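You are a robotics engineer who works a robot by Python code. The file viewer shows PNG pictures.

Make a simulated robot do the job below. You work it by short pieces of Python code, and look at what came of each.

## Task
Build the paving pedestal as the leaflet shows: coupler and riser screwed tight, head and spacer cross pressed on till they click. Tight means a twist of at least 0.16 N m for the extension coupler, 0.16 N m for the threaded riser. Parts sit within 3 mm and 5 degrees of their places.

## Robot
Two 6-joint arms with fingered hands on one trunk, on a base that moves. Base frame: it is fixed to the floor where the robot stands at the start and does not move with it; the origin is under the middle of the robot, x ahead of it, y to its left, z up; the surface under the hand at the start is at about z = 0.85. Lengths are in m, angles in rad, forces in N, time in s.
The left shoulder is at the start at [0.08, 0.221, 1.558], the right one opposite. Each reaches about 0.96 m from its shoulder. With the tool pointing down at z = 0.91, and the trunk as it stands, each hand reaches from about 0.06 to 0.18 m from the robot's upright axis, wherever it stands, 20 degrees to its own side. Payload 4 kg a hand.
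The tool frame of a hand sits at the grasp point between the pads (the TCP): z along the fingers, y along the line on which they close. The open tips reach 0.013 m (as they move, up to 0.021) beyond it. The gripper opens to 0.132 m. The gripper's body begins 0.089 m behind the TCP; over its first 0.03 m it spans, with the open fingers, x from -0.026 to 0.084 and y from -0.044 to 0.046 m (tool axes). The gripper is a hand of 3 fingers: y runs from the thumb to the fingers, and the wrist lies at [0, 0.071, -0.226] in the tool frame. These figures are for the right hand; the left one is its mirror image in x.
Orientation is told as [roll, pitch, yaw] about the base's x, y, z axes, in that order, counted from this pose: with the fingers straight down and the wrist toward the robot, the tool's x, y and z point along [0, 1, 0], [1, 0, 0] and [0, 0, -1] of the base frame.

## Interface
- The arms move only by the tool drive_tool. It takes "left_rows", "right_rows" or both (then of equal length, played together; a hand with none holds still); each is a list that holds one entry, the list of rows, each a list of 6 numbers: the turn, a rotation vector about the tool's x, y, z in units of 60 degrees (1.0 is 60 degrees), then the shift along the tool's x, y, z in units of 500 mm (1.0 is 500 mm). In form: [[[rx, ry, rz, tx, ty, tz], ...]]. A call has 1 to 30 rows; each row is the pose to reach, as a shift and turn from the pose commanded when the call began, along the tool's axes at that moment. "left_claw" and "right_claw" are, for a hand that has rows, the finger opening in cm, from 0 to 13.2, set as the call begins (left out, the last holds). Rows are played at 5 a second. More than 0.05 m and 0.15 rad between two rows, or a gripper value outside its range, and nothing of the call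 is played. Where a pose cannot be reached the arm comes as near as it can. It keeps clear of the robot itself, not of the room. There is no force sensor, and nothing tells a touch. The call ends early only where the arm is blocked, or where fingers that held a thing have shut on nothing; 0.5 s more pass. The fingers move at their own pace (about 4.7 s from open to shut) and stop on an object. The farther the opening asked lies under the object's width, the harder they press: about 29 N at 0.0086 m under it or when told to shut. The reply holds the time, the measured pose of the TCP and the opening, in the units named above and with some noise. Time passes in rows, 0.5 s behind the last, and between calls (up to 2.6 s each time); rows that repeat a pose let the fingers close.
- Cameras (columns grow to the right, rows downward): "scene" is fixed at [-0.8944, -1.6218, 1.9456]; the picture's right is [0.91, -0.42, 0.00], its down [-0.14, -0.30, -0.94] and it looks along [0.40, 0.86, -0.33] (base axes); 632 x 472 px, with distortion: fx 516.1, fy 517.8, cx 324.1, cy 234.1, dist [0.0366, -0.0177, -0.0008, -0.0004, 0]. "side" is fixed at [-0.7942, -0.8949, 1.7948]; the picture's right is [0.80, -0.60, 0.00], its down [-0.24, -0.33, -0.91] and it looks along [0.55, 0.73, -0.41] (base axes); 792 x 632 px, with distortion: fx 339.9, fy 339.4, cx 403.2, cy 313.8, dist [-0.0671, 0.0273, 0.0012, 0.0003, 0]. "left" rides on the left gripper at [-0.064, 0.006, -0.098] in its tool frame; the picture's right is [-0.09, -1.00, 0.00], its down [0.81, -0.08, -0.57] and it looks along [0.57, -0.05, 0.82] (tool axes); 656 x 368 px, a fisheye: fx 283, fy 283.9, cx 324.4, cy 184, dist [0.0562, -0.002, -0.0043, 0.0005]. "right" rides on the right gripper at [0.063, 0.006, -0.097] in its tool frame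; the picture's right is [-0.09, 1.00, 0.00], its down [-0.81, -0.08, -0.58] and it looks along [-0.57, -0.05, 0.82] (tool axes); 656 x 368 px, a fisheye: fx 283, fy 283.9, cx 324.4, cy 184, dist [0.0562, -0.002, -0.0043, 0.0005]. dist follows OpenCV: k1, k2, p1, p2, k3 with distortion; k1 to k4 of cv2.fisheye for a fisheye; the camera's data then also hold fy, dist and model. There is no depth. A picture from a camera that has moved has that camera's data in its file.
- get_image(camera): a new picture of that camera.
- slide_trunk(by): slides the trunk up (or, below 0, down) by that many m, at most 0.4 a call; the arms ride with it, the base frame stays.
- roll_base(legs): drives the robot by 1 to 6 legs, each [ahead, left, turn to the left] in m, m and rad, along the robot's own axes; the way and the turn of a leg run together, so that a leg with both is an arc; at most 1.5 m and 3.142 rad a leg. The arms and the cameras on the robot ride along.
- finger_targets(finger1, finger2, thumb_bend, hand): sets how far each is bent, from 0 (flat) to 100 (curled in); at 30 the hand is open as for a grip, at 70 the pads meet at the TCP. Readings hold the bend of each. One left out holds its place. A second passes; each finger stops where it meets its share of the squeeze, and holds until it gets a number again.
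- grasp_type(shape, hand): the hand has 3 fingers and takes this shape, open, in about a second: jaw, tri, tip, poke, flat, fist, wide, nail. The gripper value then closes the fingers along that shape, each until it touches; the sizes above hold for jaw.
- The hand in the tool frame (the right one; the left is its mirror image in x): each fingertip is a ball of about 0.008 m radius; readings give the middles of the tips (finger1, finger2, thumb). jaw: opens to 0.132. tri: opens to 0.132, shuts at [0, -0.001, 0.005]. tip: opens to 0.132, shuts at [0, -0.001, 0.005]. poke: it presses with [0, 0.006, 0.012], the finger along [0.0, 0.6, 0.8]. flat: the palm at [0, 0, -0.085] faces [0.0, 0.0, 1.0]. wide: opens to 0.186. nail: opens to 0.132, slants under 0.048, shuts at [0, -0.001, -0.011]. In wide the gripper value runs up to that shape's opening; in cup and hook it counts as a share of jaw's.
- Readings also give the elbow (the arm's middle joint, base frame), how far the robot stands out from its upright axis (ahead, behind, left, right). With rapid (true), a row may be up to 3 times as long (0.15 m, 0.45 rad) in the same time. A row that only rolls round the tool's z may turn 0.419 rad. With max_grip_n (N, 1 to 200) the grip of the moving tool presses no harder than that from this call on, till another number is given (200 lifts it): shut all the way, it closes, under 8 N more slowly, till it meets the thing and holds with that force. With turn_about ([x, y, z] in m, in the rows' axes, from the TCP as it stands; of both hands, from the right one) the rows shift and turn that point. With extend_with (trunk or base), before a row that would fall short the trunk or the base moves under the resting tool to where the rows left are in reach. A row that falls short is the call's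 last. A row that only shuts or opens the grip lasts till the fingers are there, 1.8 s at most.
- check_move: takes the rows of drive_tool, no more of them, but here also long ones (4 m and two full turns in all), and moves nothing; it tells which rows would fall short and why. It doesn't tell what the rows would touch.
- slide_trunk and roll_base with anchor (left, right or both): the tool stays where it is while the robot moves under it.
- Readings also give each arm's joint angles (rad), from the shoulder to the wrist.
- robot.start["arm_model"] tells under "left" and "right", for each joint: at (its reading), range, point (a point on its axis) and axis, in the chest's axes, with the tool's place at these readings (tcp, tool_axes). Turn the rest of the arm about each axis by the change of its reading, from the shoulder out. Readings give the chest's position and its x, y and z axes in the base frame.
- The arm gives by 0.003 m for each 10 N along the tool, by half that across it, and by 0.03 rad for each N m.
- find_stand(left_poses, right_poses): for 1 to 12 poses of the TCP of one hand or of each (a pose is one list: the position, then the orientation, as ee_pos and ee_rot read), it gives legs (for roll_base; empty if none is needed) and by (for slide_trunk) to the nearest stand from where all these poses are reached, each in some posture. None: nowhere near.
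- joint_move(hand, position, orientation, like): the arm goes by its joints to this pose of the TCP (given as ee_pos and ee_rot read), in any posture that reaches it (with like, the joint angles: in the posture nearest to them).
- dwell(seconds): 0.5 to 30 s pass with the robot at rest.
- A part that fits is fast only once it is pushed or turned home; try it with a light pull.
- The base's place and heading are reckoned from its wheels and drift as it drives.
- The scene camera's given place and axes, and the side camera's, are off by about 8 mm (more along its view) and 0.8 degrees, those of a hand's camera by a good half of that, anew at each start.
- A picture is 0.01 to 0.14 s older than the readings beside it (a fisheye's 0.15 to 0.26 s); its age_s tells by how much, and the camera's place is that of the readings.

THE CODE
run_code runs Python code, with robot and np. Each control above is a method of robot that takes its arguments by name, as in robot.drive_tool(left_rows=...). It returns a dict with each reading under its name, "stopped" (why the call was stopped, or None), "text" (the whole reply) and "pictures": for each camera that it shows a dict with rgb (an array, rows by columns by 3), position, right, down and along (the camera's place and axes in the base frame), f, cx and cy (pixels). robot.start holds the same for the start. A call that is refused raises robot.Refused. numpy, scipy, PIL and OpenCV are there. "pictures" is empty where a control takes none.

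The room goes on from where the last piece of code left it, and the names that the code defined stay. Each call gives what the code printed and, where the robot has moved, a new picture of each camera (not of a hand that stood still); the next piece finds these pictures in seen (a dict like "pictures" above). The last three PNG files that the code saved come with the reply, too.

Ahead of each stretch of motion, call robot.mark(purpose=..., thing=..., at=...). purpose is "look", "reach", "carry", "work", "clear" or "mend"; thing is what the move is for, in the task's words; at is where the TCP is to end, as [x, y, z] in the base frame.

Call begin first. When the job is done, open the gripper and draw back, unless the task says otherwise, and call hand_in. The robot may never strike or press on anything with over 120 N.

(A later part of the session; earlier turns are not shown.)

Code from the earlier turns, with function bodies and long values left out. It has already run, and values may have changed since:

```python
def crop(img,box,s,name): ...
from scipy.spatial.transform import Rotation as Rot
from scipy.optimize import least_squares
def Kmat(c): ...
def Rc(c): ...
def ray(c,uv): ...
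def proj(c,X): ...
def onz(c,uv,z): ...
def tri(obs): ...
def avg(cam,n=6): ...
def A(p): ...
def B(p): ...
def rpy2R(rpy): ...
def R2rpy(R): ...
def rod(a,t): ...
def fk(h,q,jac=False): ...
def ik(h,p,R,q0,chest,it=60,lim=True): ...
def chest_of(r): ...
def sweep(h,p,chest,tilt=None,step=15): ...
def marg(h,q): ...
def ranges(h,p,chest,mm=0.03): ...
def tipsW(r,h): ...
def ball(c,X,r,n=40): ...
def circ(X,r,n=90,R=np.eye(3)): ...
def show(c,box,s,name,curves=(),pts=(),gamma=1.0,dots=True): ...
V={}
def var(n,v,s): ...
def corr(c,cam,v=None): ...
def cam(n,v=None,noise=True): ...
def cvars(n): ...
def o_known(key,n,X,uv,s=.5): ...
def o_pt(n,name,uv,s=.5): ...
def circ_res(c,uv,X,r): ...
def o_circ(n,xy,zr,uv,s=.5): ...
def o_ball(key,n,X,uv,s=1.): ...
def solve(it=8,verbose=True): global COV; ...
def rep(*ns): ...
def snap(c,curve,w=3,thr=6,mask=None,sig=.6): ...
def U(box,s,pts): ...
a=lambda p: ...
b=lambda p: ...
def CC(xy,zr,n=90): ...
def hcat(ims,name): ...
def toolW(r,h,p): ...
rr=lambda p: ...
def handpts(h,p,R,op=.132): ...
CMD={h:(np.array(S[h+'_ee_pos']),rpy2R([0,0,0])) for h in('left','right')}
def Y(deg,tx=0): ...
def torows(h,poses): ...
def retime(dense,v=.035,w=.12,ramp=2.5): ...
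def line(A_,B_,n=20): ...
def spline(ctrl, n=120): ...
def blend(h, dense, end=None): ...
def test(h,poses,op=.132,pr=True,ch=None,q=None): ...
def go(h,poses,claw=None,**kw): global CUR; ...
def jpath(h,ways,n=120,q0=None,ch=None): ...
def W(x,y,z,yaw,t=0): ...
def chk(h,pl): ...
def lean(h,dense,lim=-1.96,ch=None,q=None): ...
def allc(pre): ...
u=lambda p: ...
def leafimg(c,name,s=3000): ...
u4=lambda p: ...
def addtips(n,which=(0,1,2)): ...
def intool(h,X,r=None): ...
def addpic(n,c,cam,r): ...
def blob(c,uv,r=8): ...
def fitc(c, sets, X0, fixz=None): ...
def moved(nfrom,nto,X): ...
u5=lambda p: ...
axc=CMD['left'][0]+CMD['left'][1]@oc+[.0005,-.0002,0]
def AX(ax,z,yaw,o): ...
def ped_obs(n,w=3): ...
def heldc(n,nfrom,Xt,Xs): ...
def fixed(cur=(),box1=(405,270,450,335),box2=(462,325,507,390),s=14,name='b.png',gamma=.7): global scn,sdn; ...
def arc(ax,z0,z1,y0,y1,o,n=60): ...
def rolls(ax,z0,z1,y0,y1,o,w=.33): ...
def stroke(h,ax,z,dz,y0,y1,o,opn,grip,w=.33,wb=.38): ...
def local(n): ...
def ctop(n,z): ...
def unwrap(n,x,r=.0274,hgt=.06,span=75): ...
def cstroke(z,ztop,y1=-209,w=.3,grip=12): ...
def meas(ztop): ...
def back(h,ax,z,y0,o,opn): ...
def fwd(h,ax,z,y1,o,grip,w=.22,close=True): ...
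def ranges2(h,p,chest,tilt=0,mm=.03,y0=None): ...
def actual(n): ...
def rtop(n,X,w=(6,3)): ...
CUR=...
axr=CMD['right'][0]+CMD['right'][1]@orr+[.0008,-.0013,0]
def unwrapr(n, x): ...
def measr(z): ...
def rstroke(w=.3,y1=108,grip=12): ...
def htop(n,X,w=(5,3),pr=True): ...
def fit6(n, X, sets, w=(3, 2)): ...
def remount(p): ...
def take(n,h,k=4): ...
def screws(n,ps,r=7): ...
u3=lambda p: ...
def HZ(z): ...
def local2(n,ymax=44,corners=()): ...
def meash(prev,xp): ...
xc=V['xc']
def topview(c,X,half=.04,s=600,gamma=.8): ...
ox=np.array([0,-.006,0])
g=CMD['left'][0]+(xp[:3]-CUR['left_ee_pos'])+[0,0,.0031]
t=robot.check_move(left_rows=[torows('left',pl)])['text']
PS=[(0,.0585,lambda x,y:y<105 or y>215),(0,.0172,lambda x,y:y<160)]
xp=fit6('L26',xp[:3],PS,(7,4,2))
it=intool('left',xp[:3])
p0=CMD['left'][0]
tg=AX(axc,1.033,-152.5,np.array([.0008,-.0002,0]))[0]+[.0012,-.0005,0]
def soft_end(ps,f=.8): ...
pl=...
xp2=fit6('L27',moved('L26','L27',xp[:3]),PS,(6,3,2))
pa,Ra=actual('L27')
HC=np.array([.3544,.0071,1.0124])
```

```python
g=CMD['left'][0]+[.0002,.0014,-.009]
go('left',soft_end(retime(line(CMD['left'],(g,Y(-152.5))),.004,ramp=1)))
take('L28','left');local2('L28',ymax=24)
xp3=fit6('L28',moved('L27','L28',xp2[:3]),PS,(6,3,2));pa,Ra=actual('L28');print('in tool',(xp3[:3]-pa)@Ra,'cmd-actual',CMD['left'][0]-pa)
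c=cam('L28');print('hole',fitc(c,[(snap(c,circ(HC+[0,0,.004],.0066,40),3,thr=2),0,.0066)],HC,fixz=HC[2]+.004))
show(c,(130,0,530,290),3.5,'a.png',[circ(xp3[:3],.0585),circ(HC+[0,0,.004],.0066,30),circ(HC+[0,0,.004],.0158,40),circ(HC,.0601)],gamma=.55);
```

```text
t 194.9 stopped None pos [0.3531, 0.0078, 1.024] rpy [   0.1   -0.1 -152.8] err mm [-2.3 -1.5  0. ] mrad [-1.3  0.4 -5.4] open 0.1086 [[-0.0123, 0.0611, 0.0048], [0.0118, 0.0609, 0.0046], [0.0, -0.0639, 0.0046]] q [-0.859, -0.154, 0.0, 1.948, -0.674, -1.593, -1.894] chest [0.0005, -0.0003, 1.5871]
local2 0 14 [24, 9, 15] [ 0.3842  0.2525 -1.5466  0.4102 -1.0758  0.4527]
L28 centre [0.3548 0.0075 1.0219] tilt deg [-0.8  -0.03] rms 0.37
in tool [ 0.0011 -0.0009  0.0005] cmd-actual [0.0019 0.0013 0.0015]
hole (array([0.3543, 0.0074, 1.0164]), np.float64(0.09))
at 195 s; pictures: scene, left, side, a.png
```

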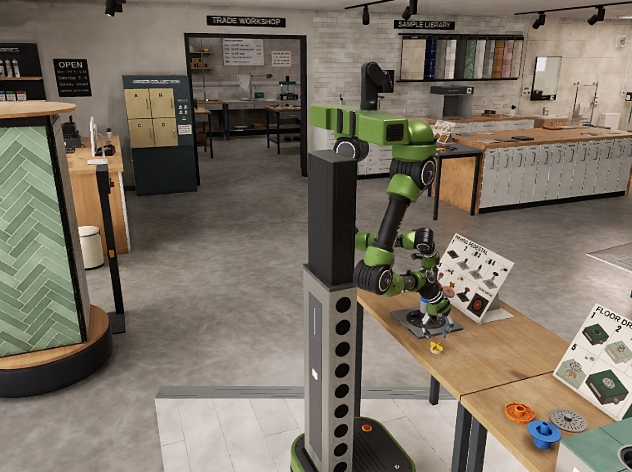

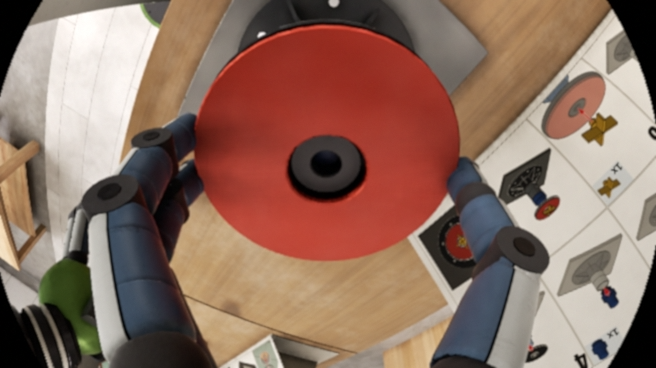

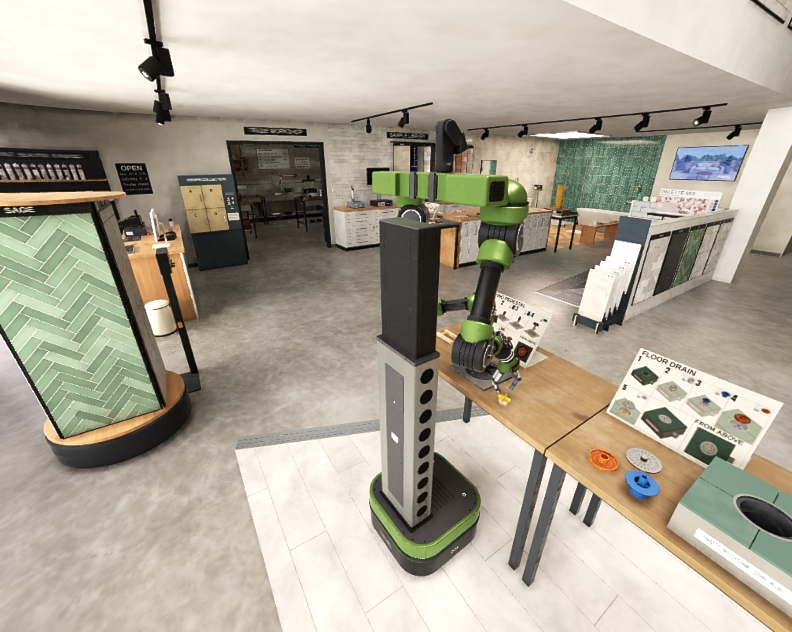

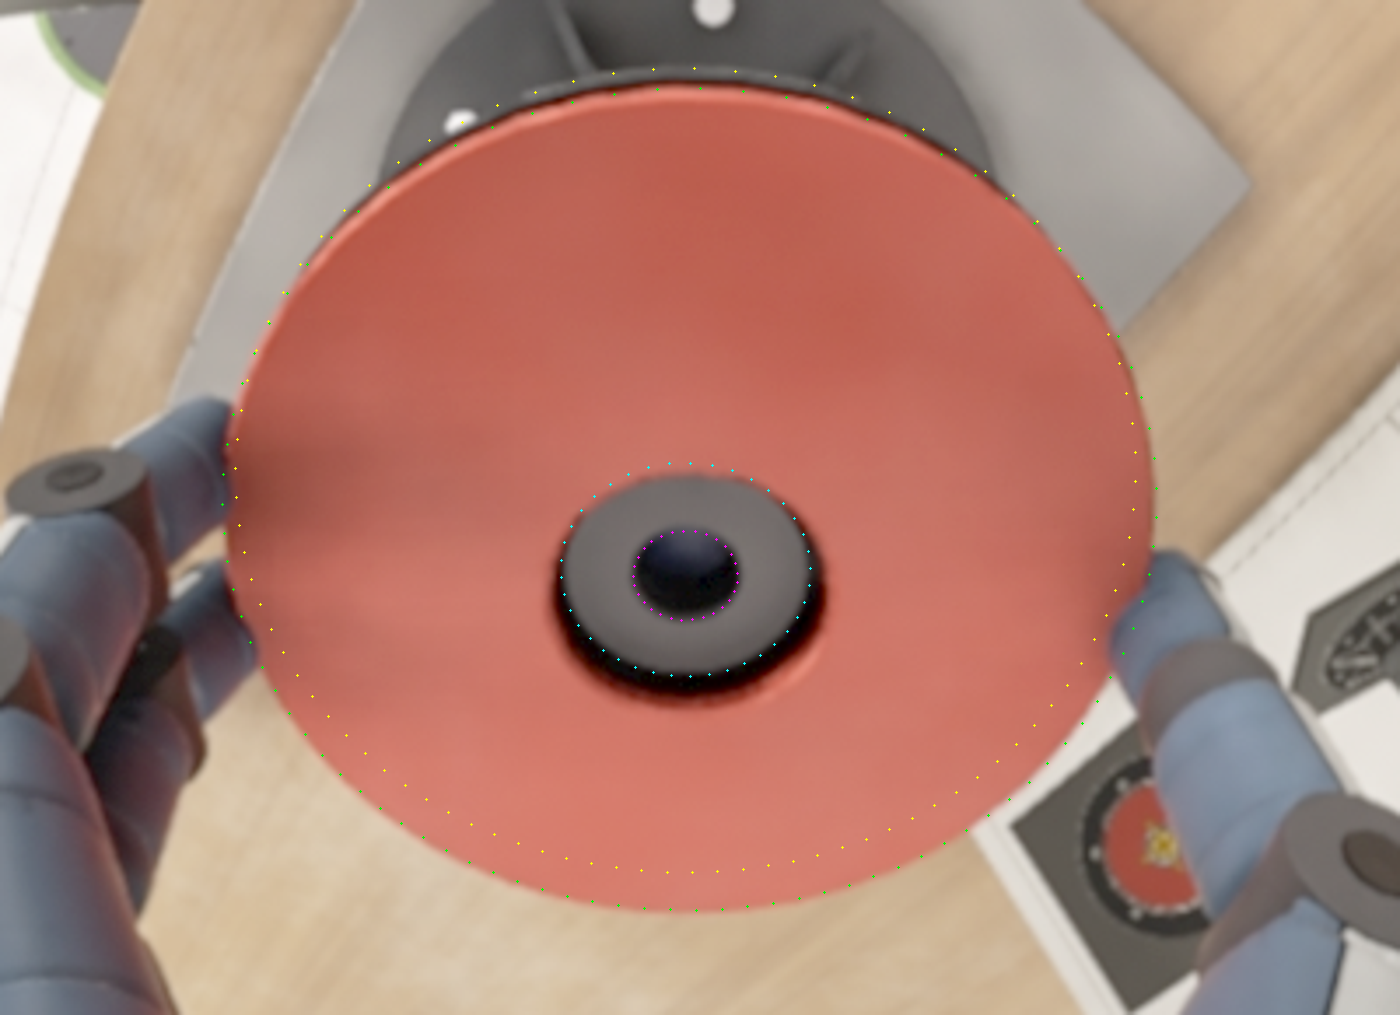

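```python
g=CMD['left'][0]+[-.0001,0,-.004]
go('left',retime(line(CMD['left'],(g,Y(-152.5))),.002,ramp=1))
take('L29','left');local2('L29',ymax=24)
xp4=fit6('L29',moved('L28','L29',xp3[:3]),PS,(6,3,2));pa,Ra=actual('L29');print('in tool',(xp4[:3]-pa)@Ra,'cmd-actual',CMD['left'][0]-pa)
n='L29'
if np.linalg.norm(xp4[:2]-HC[:2])<.0012:
    go('left',[CMD['left']],claw=13.2)
    take('L30','left');local2('L30',ymax=24);n='L30'
    xp4=fit6('L30',HC+[0,0,.003],[(0,.0585,None),(0,.0172,lambda x,y:y<150)],(6,3,2))
show(cam(n),(130,0,530,290),3.5,'a.png',[circ(xp4[:3],.0585),circ(HC+[0,0,.004],.0066,30),circ(HC+[0,0,.004],.0158,40),circ(HC,.0601)],gamma=.55);
```

```text
t 195.8 stopped None pos [0.3543, 0.0081, 1.0222] rpy [   0.1   -0.3 -152.8] err mm [-1.  -1.2  2.2] mrad [-3.6  4.9 -5.4] open 0.1084 [[-0.0117, 0.0621, 0.0051], [0.0122, 0.0624, 0.0051], [0.0, -0.0639, 0.0046]] q [-0.855, -0.154, 0.0, 1.944, -0.668, -1.588, -1.892] chest [-0.0008, 0.0001, 1.5883]
local2 1 14 [24, 9, 15] [ 0.0471 -0.4234 -0.4156 -0.5586  0.8017  2.6317]
L29 centre [0.3555 0.0071 1.0214] tilt deg [-0.94  0.43] rms 0.33
in tool [ 0.0011 -0.0007  0.0004] cmd-actual [ 0.0009  0.0016 -0.0018]
t 197.1 stopped None pos [0.3529, 0.0097, 1.0192] rpy [   0.     0.1 -152.8] err mm [-2.4  0.4 -0.8] mrad [ 0.5 -0.9 -4.4] open 0.1312 [[-0.0119, 0.0746, 0.0053], [0.0121, 0.075, 0.0054], [-0.0007, -0.075, 0.0043]] q [-0.859, -0.157, 0.0, 1.936, -0.675, -1.581, -1.883] chest [0.0007, -0.0018, 1.5886]
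local2 1 14 [24, 9, 16] [ 0.7195 -1.2677 -1.4614 -1.3081  0.275   2.2975]
L30 centre [0.3548 0.0074 1.0153] tilt deg [ 0.23 -0.  ] rms 0.48
at 197 s; pictures: scene, left, side, a.png
```

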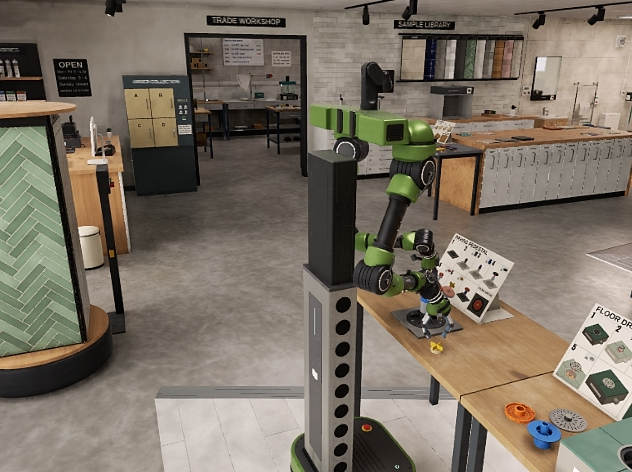

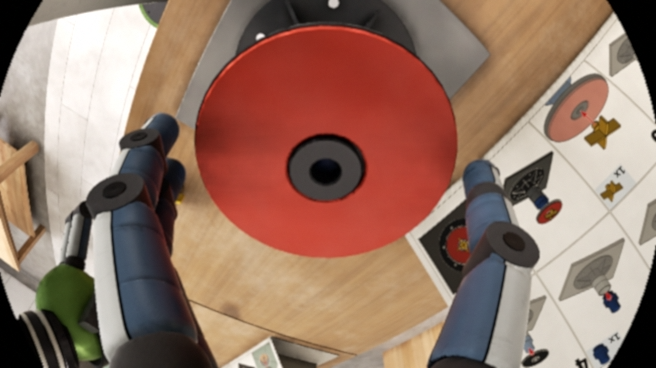

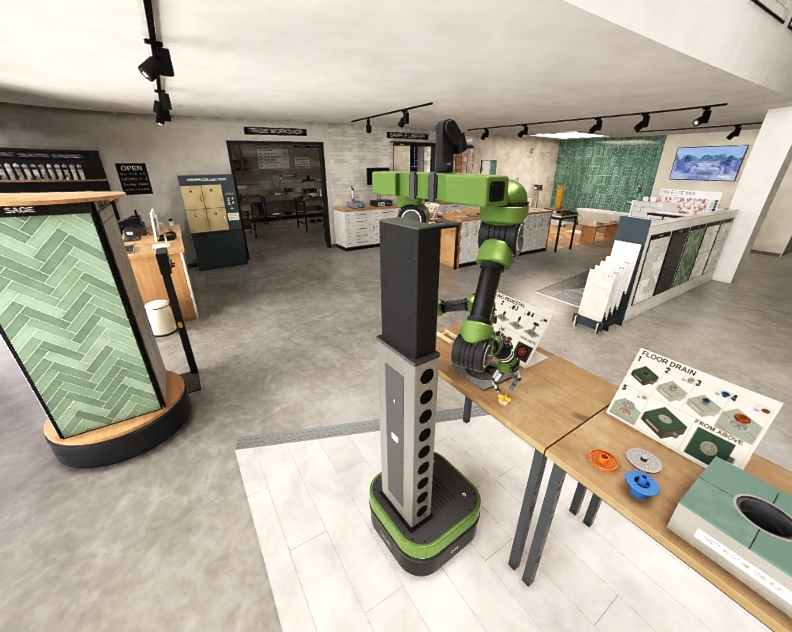

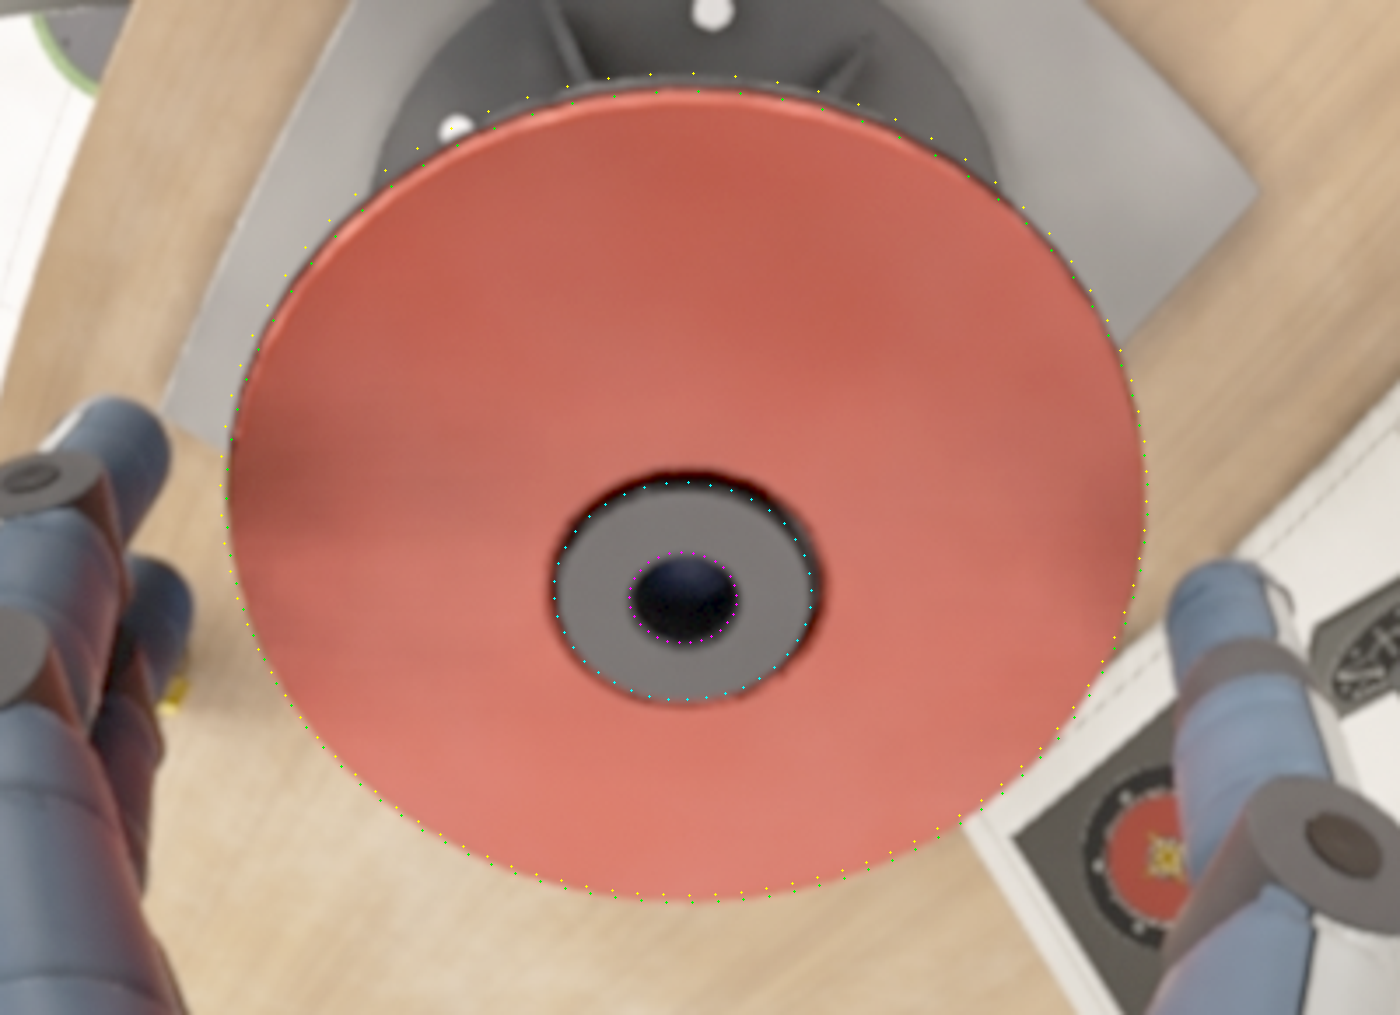

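```python
p0=CMD['left'][0]
pl=soft_end(retime(blend('left',spline([[*p0,-152.5,0],[p0[0],p0[1],1.058,-152.5,0],[.35,.05,1.07,-153,0],[.32,.27,1.07,-158,0]])),.04,.13,ramp=3))
test('left',pl);t=robot.check_move(left_rows=[torows('left',pl)])['text'];print(t)
if t.startswith('every'):
    robot.mark(purpose='clear',thing='red pad',at=[.32,.27,1.07]);go('left',pl)
take('R28','right');c=cam('R28')
hcat([topview(c,xc,s=700),show(c,(265,70,375,180),6.5,None)],'a.png')
```

```text
[0.355 0.01  1.032] [   0.    0. -153.] [-0.85 -0.15  0.    1.97 -0.67 -1.61 -1.92] e0.0000 m0.40 leaf0.196 zmin1.019
[0.354 0.018 1.055] [   0.    0. -153.] [-0.83 -0.16  0.    2.04 -0.67 -1.65 -1.97] e0.0000 m0.35 leaf0.209 zmin1.042
[0.35  0.051 1.067] [   0.    0. -153.] [-0.77 -0.23  0.    2.14 -0.65 -1.63 -2.04] e0.0000 m0.38 leaf0.220 zmin1.054
[0.345 0.087 1.068] [   0.    0. -154.] [-0.68 -0.3   0.    2.21 -0.62 -1.57 -2.12] e0.0000 m0.36 leaf0.226 zmin1.055
[0.34  0.124 1.069] [   0.    0. -155.] [-0.57 -0.38  0.    2.27 -0.57 -1.48 -2.2 ] e0.0000 m0.30 leaf0.233 zmin1.056
[0.335 0.16  1.07 ] [   0.    0. -156.] [-0.43 -0.45  0.    2.31 -0.51 -1.39 -2.32] e0.0000 m0.25 leaf0.239 zmin1.057
[0.33  0.197 1.07 ] [   0.    0. -156.] [-0.26 -0.5   0.    2.35 -0.43 -1.29 -2.46] e0.0000 m0.22 leaf0.245 zmin1.057
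[0.325 0.233 1.07 ] [   0.    0. -157.] [-0.07 -0.54  0.    2.37 -0.31 -1.21 -2.66] e0.0000 m0.20 leaf0.251 zmin1.057
[0.322 0.258 1.07 ] [   0.    0. -158.] [ 0.07 -0.55  0.    2.37 -0.22 -1.16 -2.8 ] e0.0000 m0.19 leaf0.256 zmin1.057
[0.32  0.268 1.07 ] [   0.    0. -158.] [ 0.13 -0.55  0.    2.37 -0.18 -1.15 -2.87] e0.0000 m0.13 leaf0.257 zmin1.057
[0.32 0.27 1.07] [   0.    0. -158.] [ 0.14 -0.55  0.    2.37 -0.17 -1.15 -2.88] e0.0000 m0.12 leaf0.258 zmin1.057
every row is in reach
left fingertips at the last pose, as now bent (base frame): [[0.245, 0.253, 1.065], [0.253, 0.23, 1.065], [0.388, 0.297, 1.066]]
t 200.5 stopped None pos [0.317, 0.2692, 1.0689] rpy [  -0.2    0.  -158. ] err mm [-3.  -0.8 -1.1] mrad [ 2.8  1.1 -0.4] open 0.1314 [[-0.0119, 0.0746, 0.0053], [0.0127, 0.0735, 0.0052], [-0.0007, -0.075, 0.0043]] q [0.126, -0.562, 0.0, 2.372, -0.185, -1.136, -2.864] chest [-0.0011, -0.0, 1.5871]
at 200 s; pictures: scene, left, side, a.png
```

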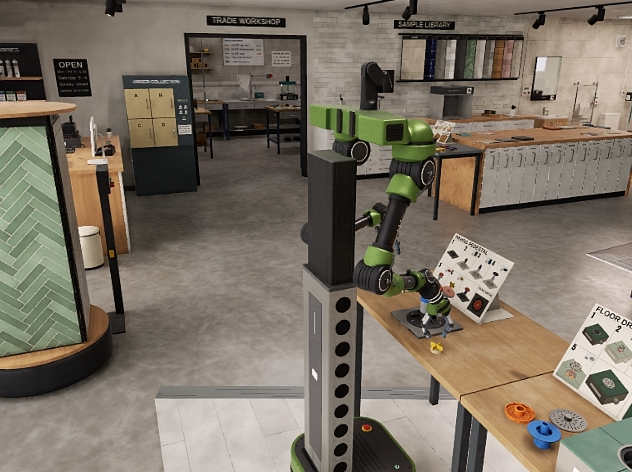

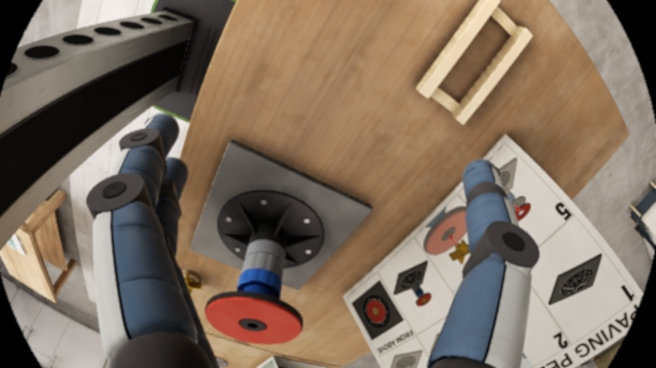

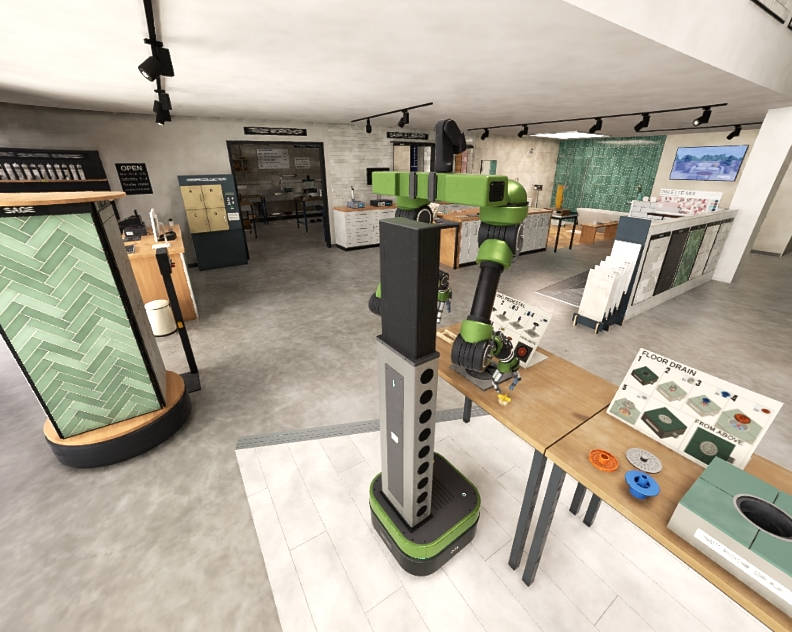

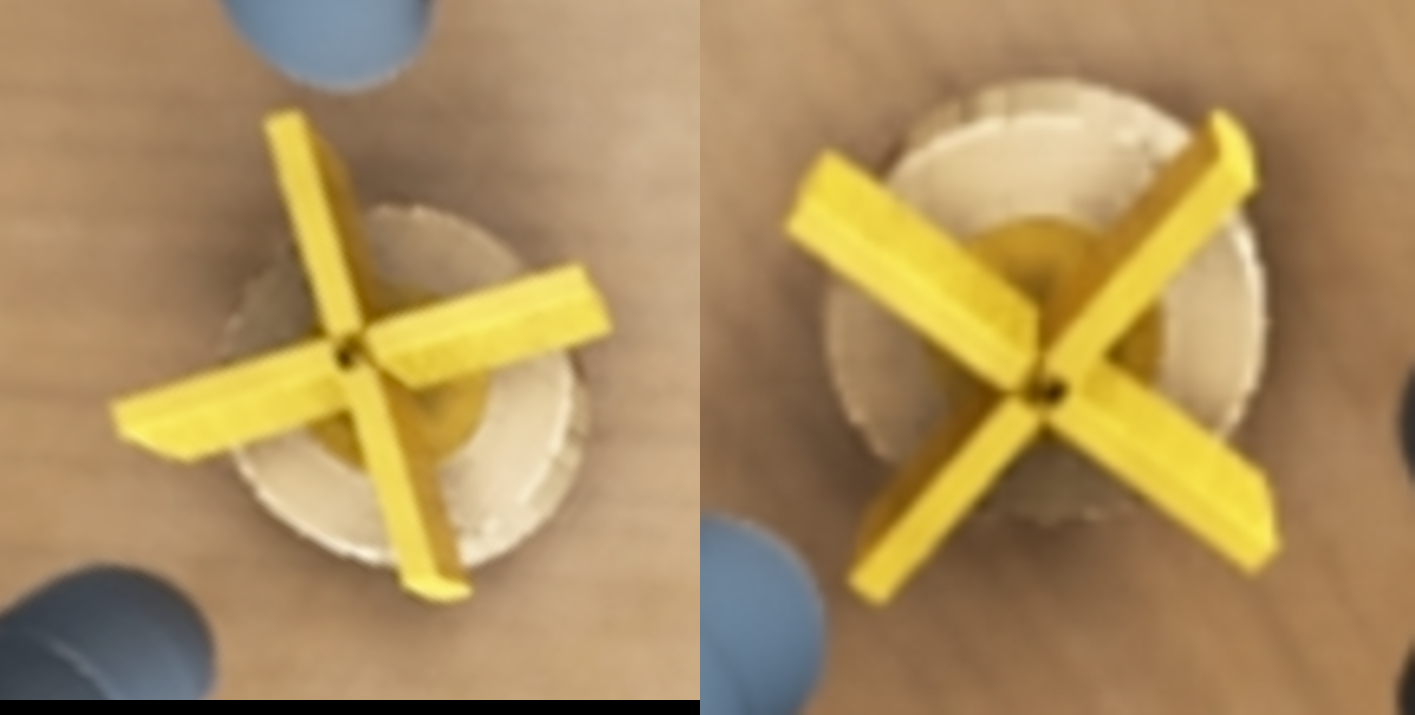

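```python
o_pt('R28','xc',U((265-700/6.5,70),6.5,(1045,393)),.4)
screws('R28',u([(715,723),(850,680),(972,716),(725,791),(947,783)]),5);o_pt('R28','pN',u((962,500)),1);addtips('R28')
solve(4,False);rep('xc','pn_R28','cam_right','ped');xc=V['xc'].copy()
pa,Ra=actual('R28');off=CMD['right'][0]-pa;print(off)
XY=151.6;g=np.r_[xc[:2],xc[2]-.0005]-Y(XY)@ox+off;print(g)
robot.mark(purpose='reach',thing='spacer cross',at=list(map(float,g)))
go('right',soft_end(retime(line(CMD['right'],(g,Y(XY))),.016)),claw=3.6)
take('R29','right');c=cam('R29')
def crossl(X,yaw,L=.028,w=.002,n=12,dz=0):
    o=[]
    for k in range(4):
        a_=np.radians(yaw+90*k);d=np.array([np.cos(a_),np.sin(a_),0]);e=np.array([-d[1],d[0],0])
        for s in(1,-1):o.append(np.array(X)+[0,0,dz]+np.linspace(.004,L,n)[:,None]*d+s*w*e)
    return np.vstack(o)
hcat([topview(c,xc,s=700),show(c,(240,90,400,230),5,None,[crossl(xc,16.3)])],'a.png')
```

```text
xc [ 0.2522 -0.2072  0.8778] +- [0.6 0.6 0.8]
pn_R28 [ 0.0001  0.0004  0.     -0.0029  0.001  -0.0004] +- [0.6 0.7 0.7 2.4 2.4 1.9]
cam_right [-0.0012  0.0034 -0.0125 -0.0026  0.0032  0.0007] +- [0.3 0.3 0.5 1.7 1.4 1.3]
ped [0.3544 0.0069] +- [0.4 0.4]
[0.0028 0.001  0.0001]
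[ 0.2497 -0.2034  0.8774]
t 202.7 stopped None pos [0.2484, -0.2051, 0.8781] rpy [ -0.1  -0.2 151.5] err mm [-1.3 -1.7  0.7] mrad [ 3.7  2.6 -0.9] open 0.0369 [[0.0117, 0.0262, 0.0055], [-0.0131, 0.0259, 0.0048], [0.0001, -0.027, 0.0037]] q [-0.438, -0.621, 0.0, 1.827, -0.726, -0.888, -1.826] chest [-0.0009, -0.0, 1.5871]
at 203 s; pictures: scene, right, side, a.png
```

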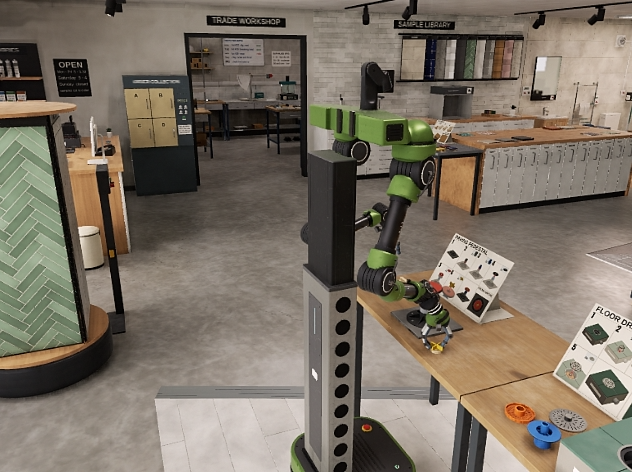

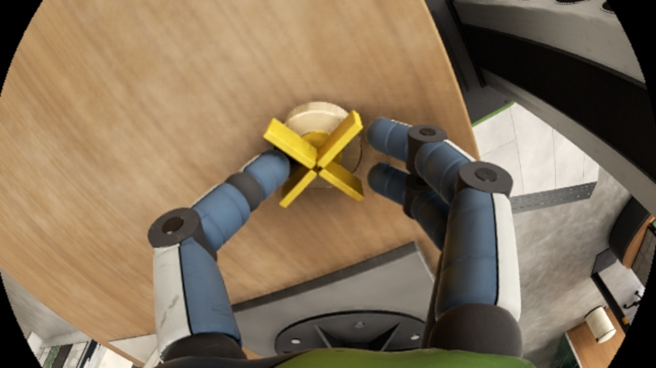

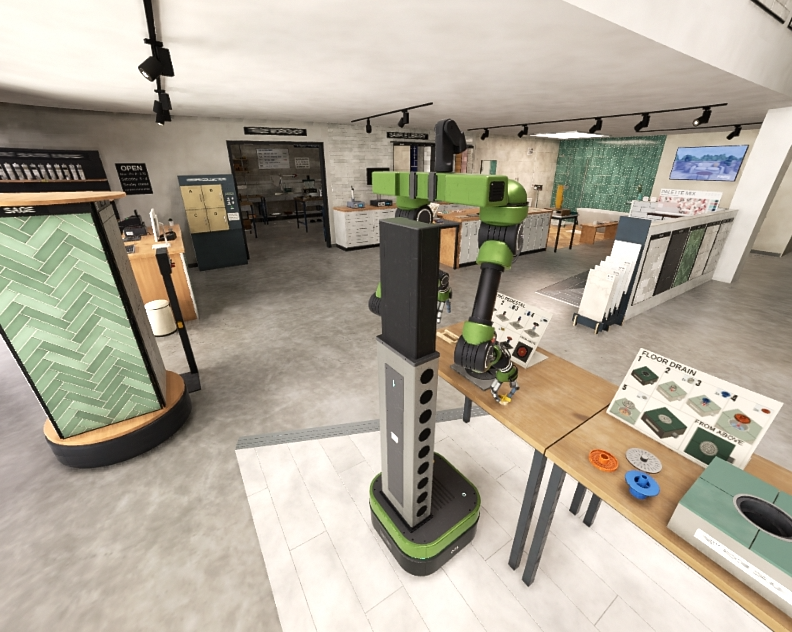

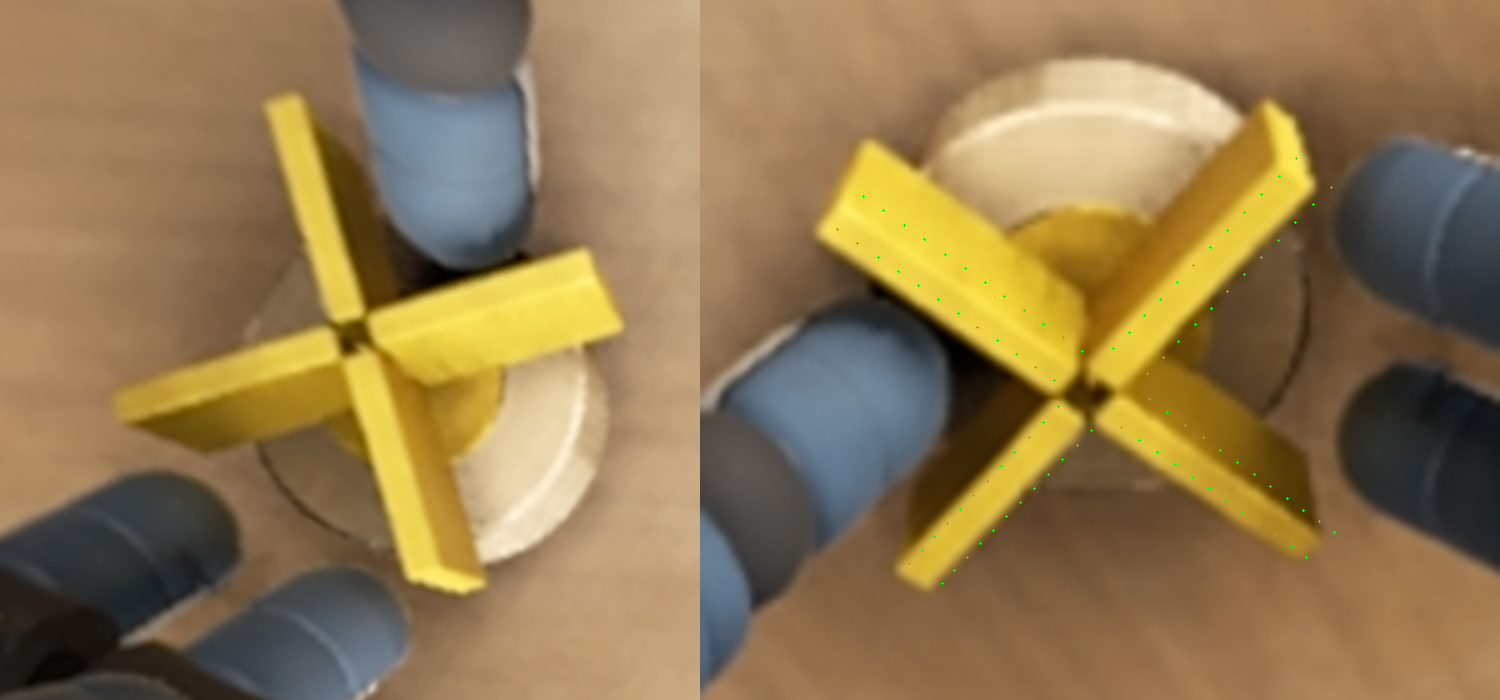

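```python
def fitcross(n,uv,X,yaw):
    # uv: centre, then the middles of the four fins' top ends (any order)
    c=cam(n)
    def pts(x):
        M=Rot.from_rotvec([x[4],x[5],0]).as_matrix();return x[:3]+np.vstack([[0,0,0]]+[[.028*np.cos(x[3]+k*np.pi/2),.028*np.sin(x[3]+k*np.pi/2),0] for k in range(4)])@M.T
    x=np.r_[X,np.radians(yaw),0,0];pp=proj(c,pts(x));idx=[np.argmin(np.linalg.norm(pp-q,axis=1)) for q in uv]
    s=least_squares(lambda x:np.r_[(proj(c,pts(x))[idx]-uv).ravel()/.4,x[4:]/.05],x,x_scale=[.001]*3+[.01]*3)
    print(n,'cross',s.x[:3],'yaw',np.degrees(s.x[3]).round(2),'tilt',np.degrees(s.x[4:]).round(1),'rms',np.std(s.fun).round(2));return s.x
x29=fitcross('R29',U((240-140,90),5,[(1087,399),(829,220),(1298,178),(1313,550),(912,579)]),xc,16.3);print(intool('right',x29[:3]))
go('right',[CMD['right']],claw=0,max_grip_n=12)
take('R30','right');c=cam('R30')
hcat([topview(c,x29[:3],s=700),show(c,(240,90,400,230),5,None)],'a.png')
```

```text
R29 cross [ 0.2531 -0.2083  0.8797] yaw 16.88 tilt [-0.5  1.1] rms 0.5
[ 0.0006 -0.0056 -0.0016]
t 204.6 stopped None pos [0.249, -0.2048, 0.8776] rpy [ -0.1  -0.3 151.5] err mm [-0.7 -1.4  0.2] mrad [ 4.1  3.4 -0.9] open 0.0221 [[0.0119, 0.0153, 0.0046], [-0.0119, 0.0172, 0.0048], [-0.0002, -0.0199, 0.0033]] q [-0.436, -0.623, 0.0, 1.829, -0.724, -0.888, -1.829] chest [-0.0015, -0.0, 1.5871]
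at 205 s; pictures: scene, right, side, a.png
```

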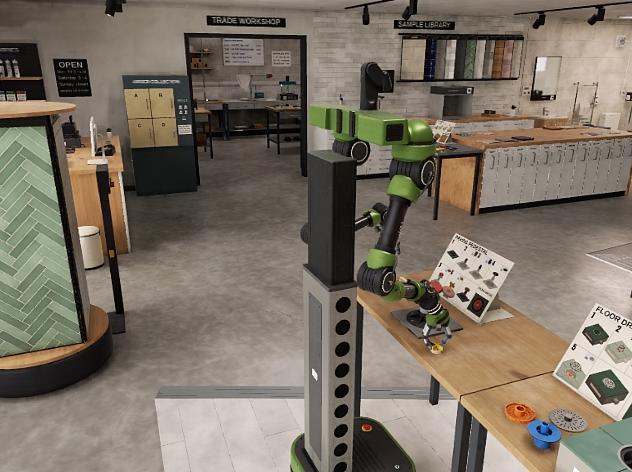

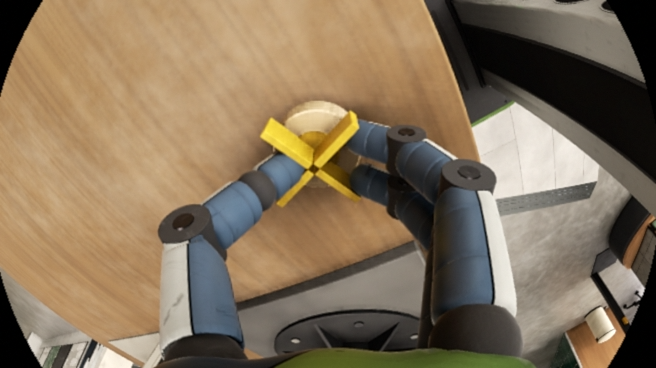

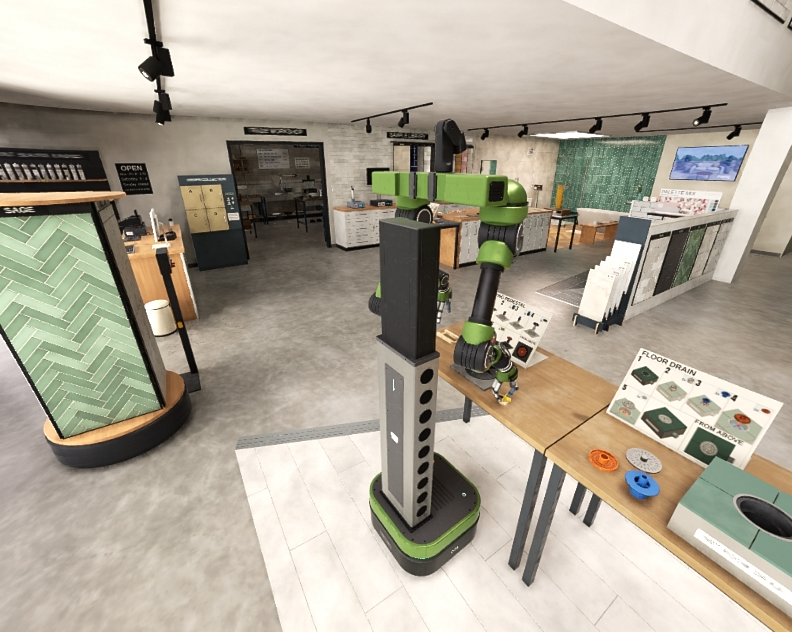

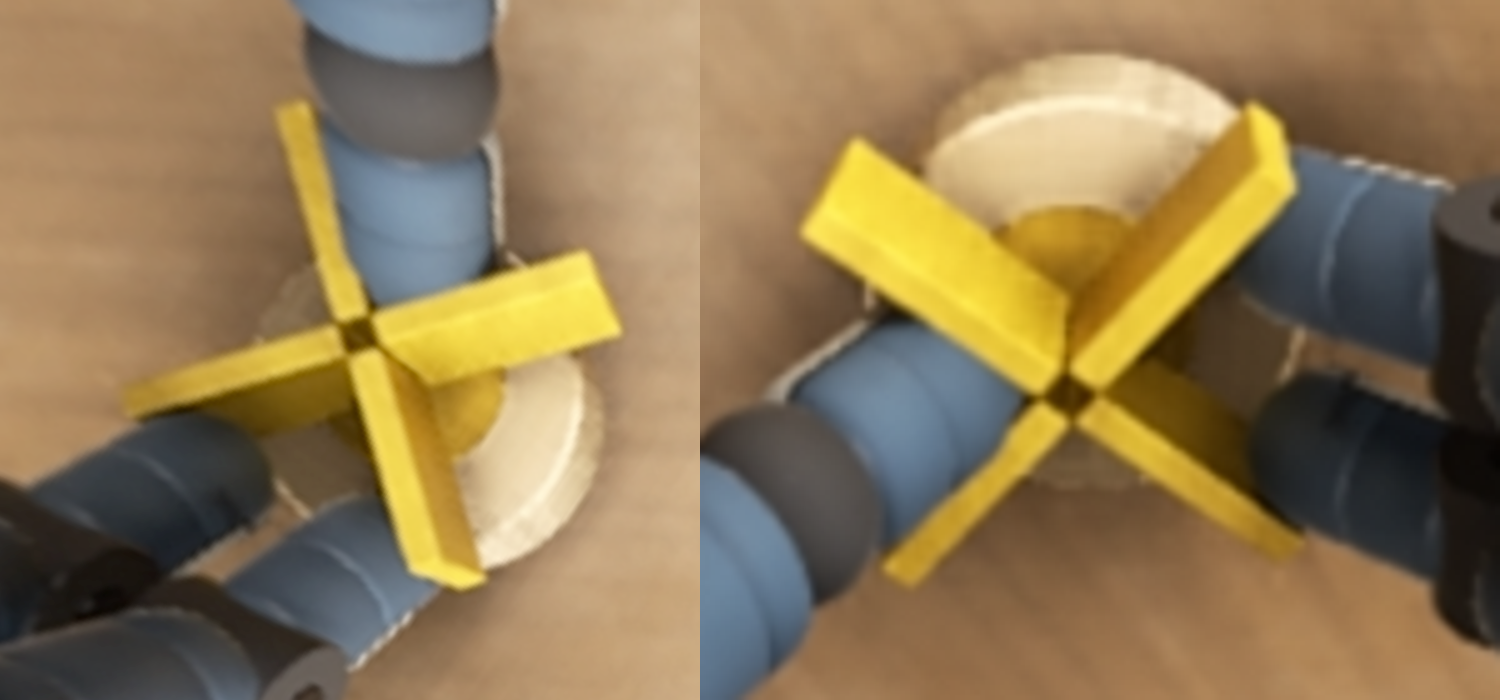

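```python
uv30=U((100,90),5,[(1070,396),(812,222),(1280,180),(1293,553),(897,580)])
x30=fitcross('R30',uv30,x29[:3],16.5)
c=cam('R30')
show(c,(100,20,480,300),4,'a.png',[crossl(x30[:3],np.degrees(x30[3]))],gamma=.7)
print(actual('R30'), CUR['right_ee_pos'],CUR['right_fingertips'])
p,R=actual('R30');print((x30[:3]-p)@R)
```

```text
R30 cross [ 0.2552 -0.2086  0.8787] yaw 16.55 tilt [-0.3  0.7] rms 0.34
(array([ 0.249 , -0.2048,  0.8776]), array([[-0.4764, -0.8792, -0.0034],
       [-0.8792,  0.4764,  0.0041],
       [-0.002 ,  0.005 , -1.    ]])) [0.249, -0.2048, 0.8776] [[0.0119, 0.0153, 0.0046], [-0.0119, 0.0172, 0.0048], [-0.0002, -0.0199, 0.0033]]
[ 0.0004 -0.0073 -0.0011]
at 205 s; pictures: a.png
```

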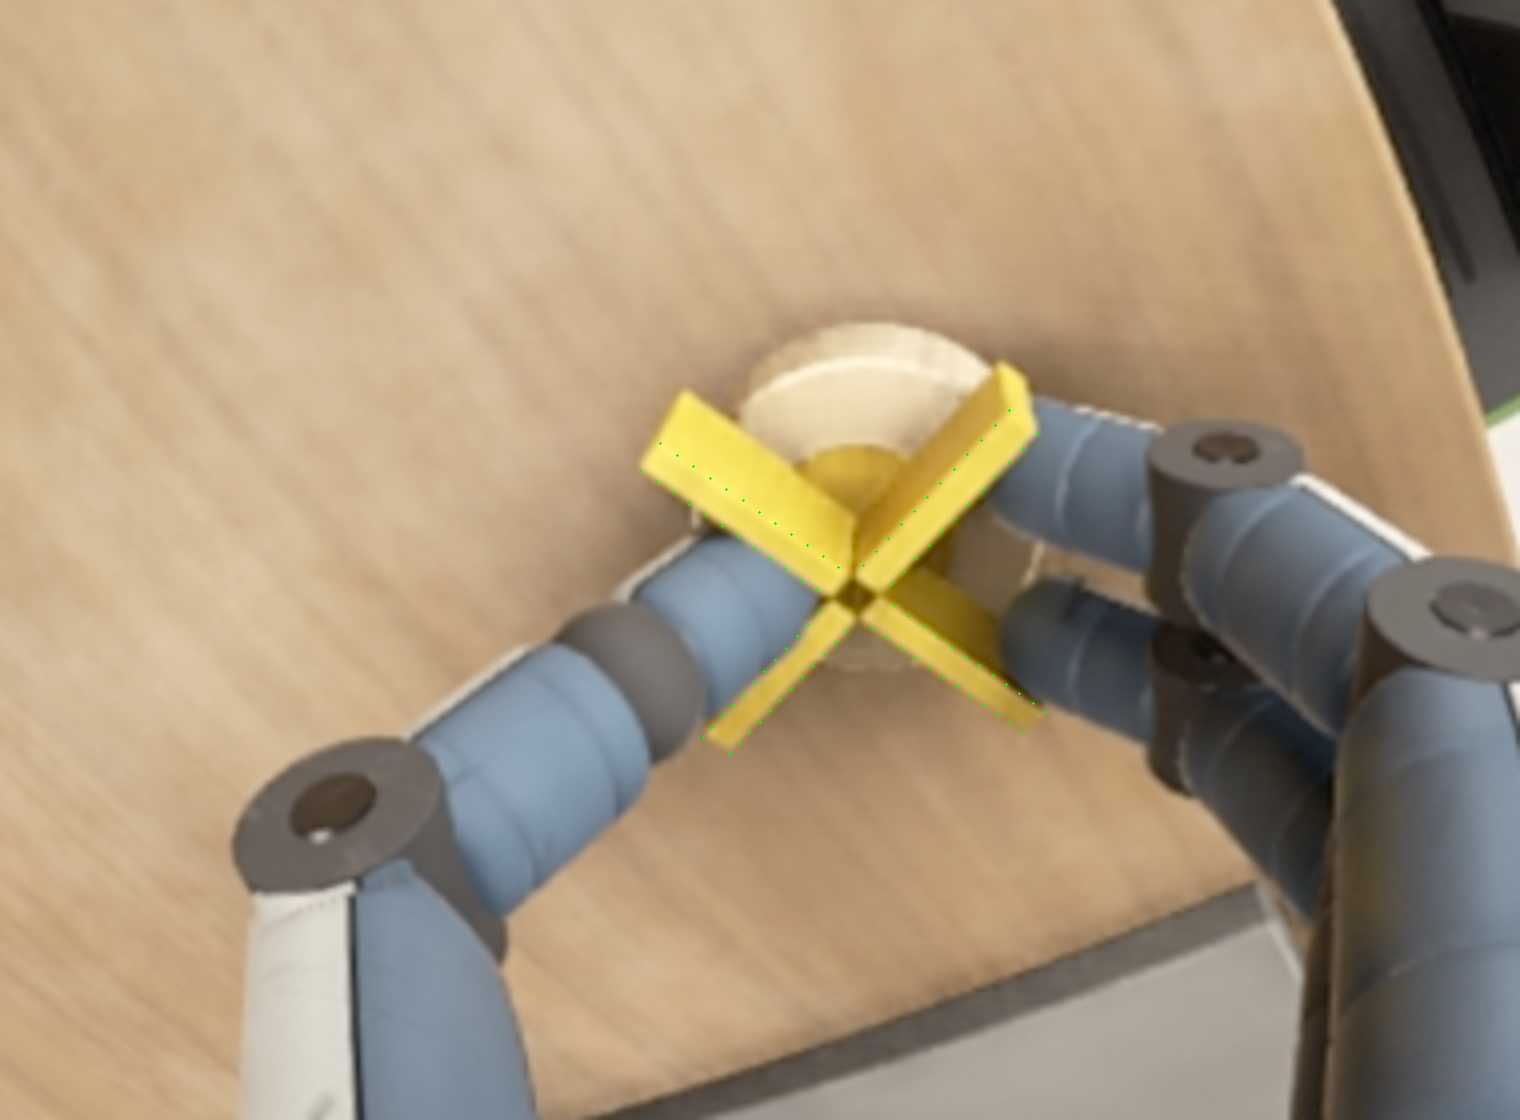

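```python
hcat([show(cam('R29'),(250,80,390,220),5,None,gamma=.8),show(cam('R30'),(250,80,390,220),5,None,gamma=.8)],'a.png')
oX=np.array([.0004,-.0073,0])
T=AX(axr,1.053,131.7,oX);print(T[0])
p0=CMD['right'][0]
dense=spline([[p0[0],p0[1],p0[2],151.6,0],[p0[0],p0[1],.93,151.6,0],[p0[0]+.005,p0[1]+.02,1.03,149,0],[.30,-.09,1.085,141,0],[T[0][0],T[0][1],1.085,131.7,0],[T[0][0],T[0][1],1.053,131.7,0]])
first=[W(p0[0],p0[1],p0[2]+d,151.6) for d in(.004,.011,.022)]
i0=next(i for i,(p,R) in enumerate(dense) if p[2]>p0[2]+.022)
pr=first+soft_end(retime(dense[i0:],.032,.12,2.5))
test('right',pr,op=.022)
chk('right',pr)
```

```text
[0.351  0.0129 1.053 ]
[ 0.25  -0.203  0.881] [  0.   0. 152.] [-0.44 -0.62  0.    1.85 -0.72 -0.91 -1.85] e0.0000 m0.53 leaf0.296 zmin0.868
[ 0.25  -0.203  0.888] [  0.   0. 152.] [-0.44 -0.63  0.    1.88 -0.71 -0.92 -1.86] e0.0000 m0.52 leaf0.296 zmin0.875
[ 0.25  -0.203  0.899] [  0.   0. 152.] [-0.44 -0.64  0.    1.92 -0.69 -0.94 -1.88] e0.0000 m0.51 leaf0.297 zmin0.886
[ 0.25  -0.202  0.914] [  0.   0. 151.] [-0.45 -0.66  0.    1.97 -0.68 -0.98 -1.9 ] e0.0000 m0.50 leaf0.299 zmin0.901
[ 0.251 -0.2    0.938] [  0.   0. 151.] [-0.46 -0.67  0.    2.04 -0.66 -1.04 -1.93] e0.0000 m0.48 leaf0.303 zmin0.925
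[ 0.252 -0.196  0.967] [  0.   0. 151.] [-0.49 -0.68  0.    2.14 -0.64 -1.13 -1.95] e0.0000 m0.43 leaf0.309 zmin0.954
[ 0.254 -0.189  0.996] [  0.   0. 150.] [-0.53 -0.68  0.    2.22 -0.64 -1.23 -1.96] e0.0000 m0.34 leaf0.316 zmin0.983
[ 0.259 -0.176  1.022] [  0.   0. 148.] [-0.6  -0.65  0.    2.29 -0.64 -1.36 -1.95] e0.0000 m0.28 leaf0.320 zmin1.009
[ 0.268 -0.157  1.043] [  0.   0. 147.] [-0.67 -0.59  0.    2.32 -0.66 -1.49 -1.92] e0.0000 m0.25 leaf0.319 zmin1.030
[ 0.279 -0.134  1.059] [  0.   0. 145.] [-0.73 -0.51  0.    2.32 -0.68 -1.62 -1.9 ] e0.0000 m0.24 leaf0.314 zmin1.046
[ 0.29  -0.11   1.071] [  0.   0. 143.] [-0.78 -0.42  0.    2.3  -0.7  -1.72 -1.88] e0.0000 m0.26 leaf0.308 zmin1.058
[ 0.303 -0.084  1.079] [  0.   0. 140.] [-0.82 -0.32  0.    2.26 -0.72 -1.81 -1.86] e0.0000 m0.19 leaf0.301 zmin1.066
[ 0.316 -0.058  1.084] [  0.   0. 138.] [-0.85 -0.23  0.    2.2  -0.74 -1.88 -1.83] e0.0000 m0.13 leaf0.294 zmin1.071
[ 0.329 -0.031  1.085] [  0.   0. 136.] [-0.87 -0.14  0.    2.12 -0.75 -1.93 -1.79] e0.0000 m0.08 leaf0.285 zmin1.072
[ 0.342 -0.005  1.08 ] [  0.   0. 133.] [-0.89 -0.06  0.    2.03 -0.76 -1.96 -1.74] e0.0000 m0.05 leaf0.274 zmin1.067
[0.35  0.011 1.065] [  0.   0. 132.] [-0.9  -0.02  0.    1.94 -0.75 -1.94 -1.68] e0.0000 m0.06 leaf0.261 zmin1.052
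[0.351 0.012 1.055] [  0.   0. 132.] [-0.9  -0.02  0.    1.92 -0.74 -1.93 -1.65] e0.0000 m0.08 leaf0.256 zmin1.042
[0.351 0.013 1.053] [  0.   0. 132.] [-0.9  -0.02  0.    1.91 -0.74 -1.92 -1.65] e0.0000 m0.09 leaf0.254 zmin1.040
every row is in reach
right fingertips at the last pose, as now bent (base frame): [[0.331, 0.016, 1.048], [0.348, 0.033, 1.048], [0.364, -0.003, 1.05]]
at 205 s; pictures: scene, side, a.png
```

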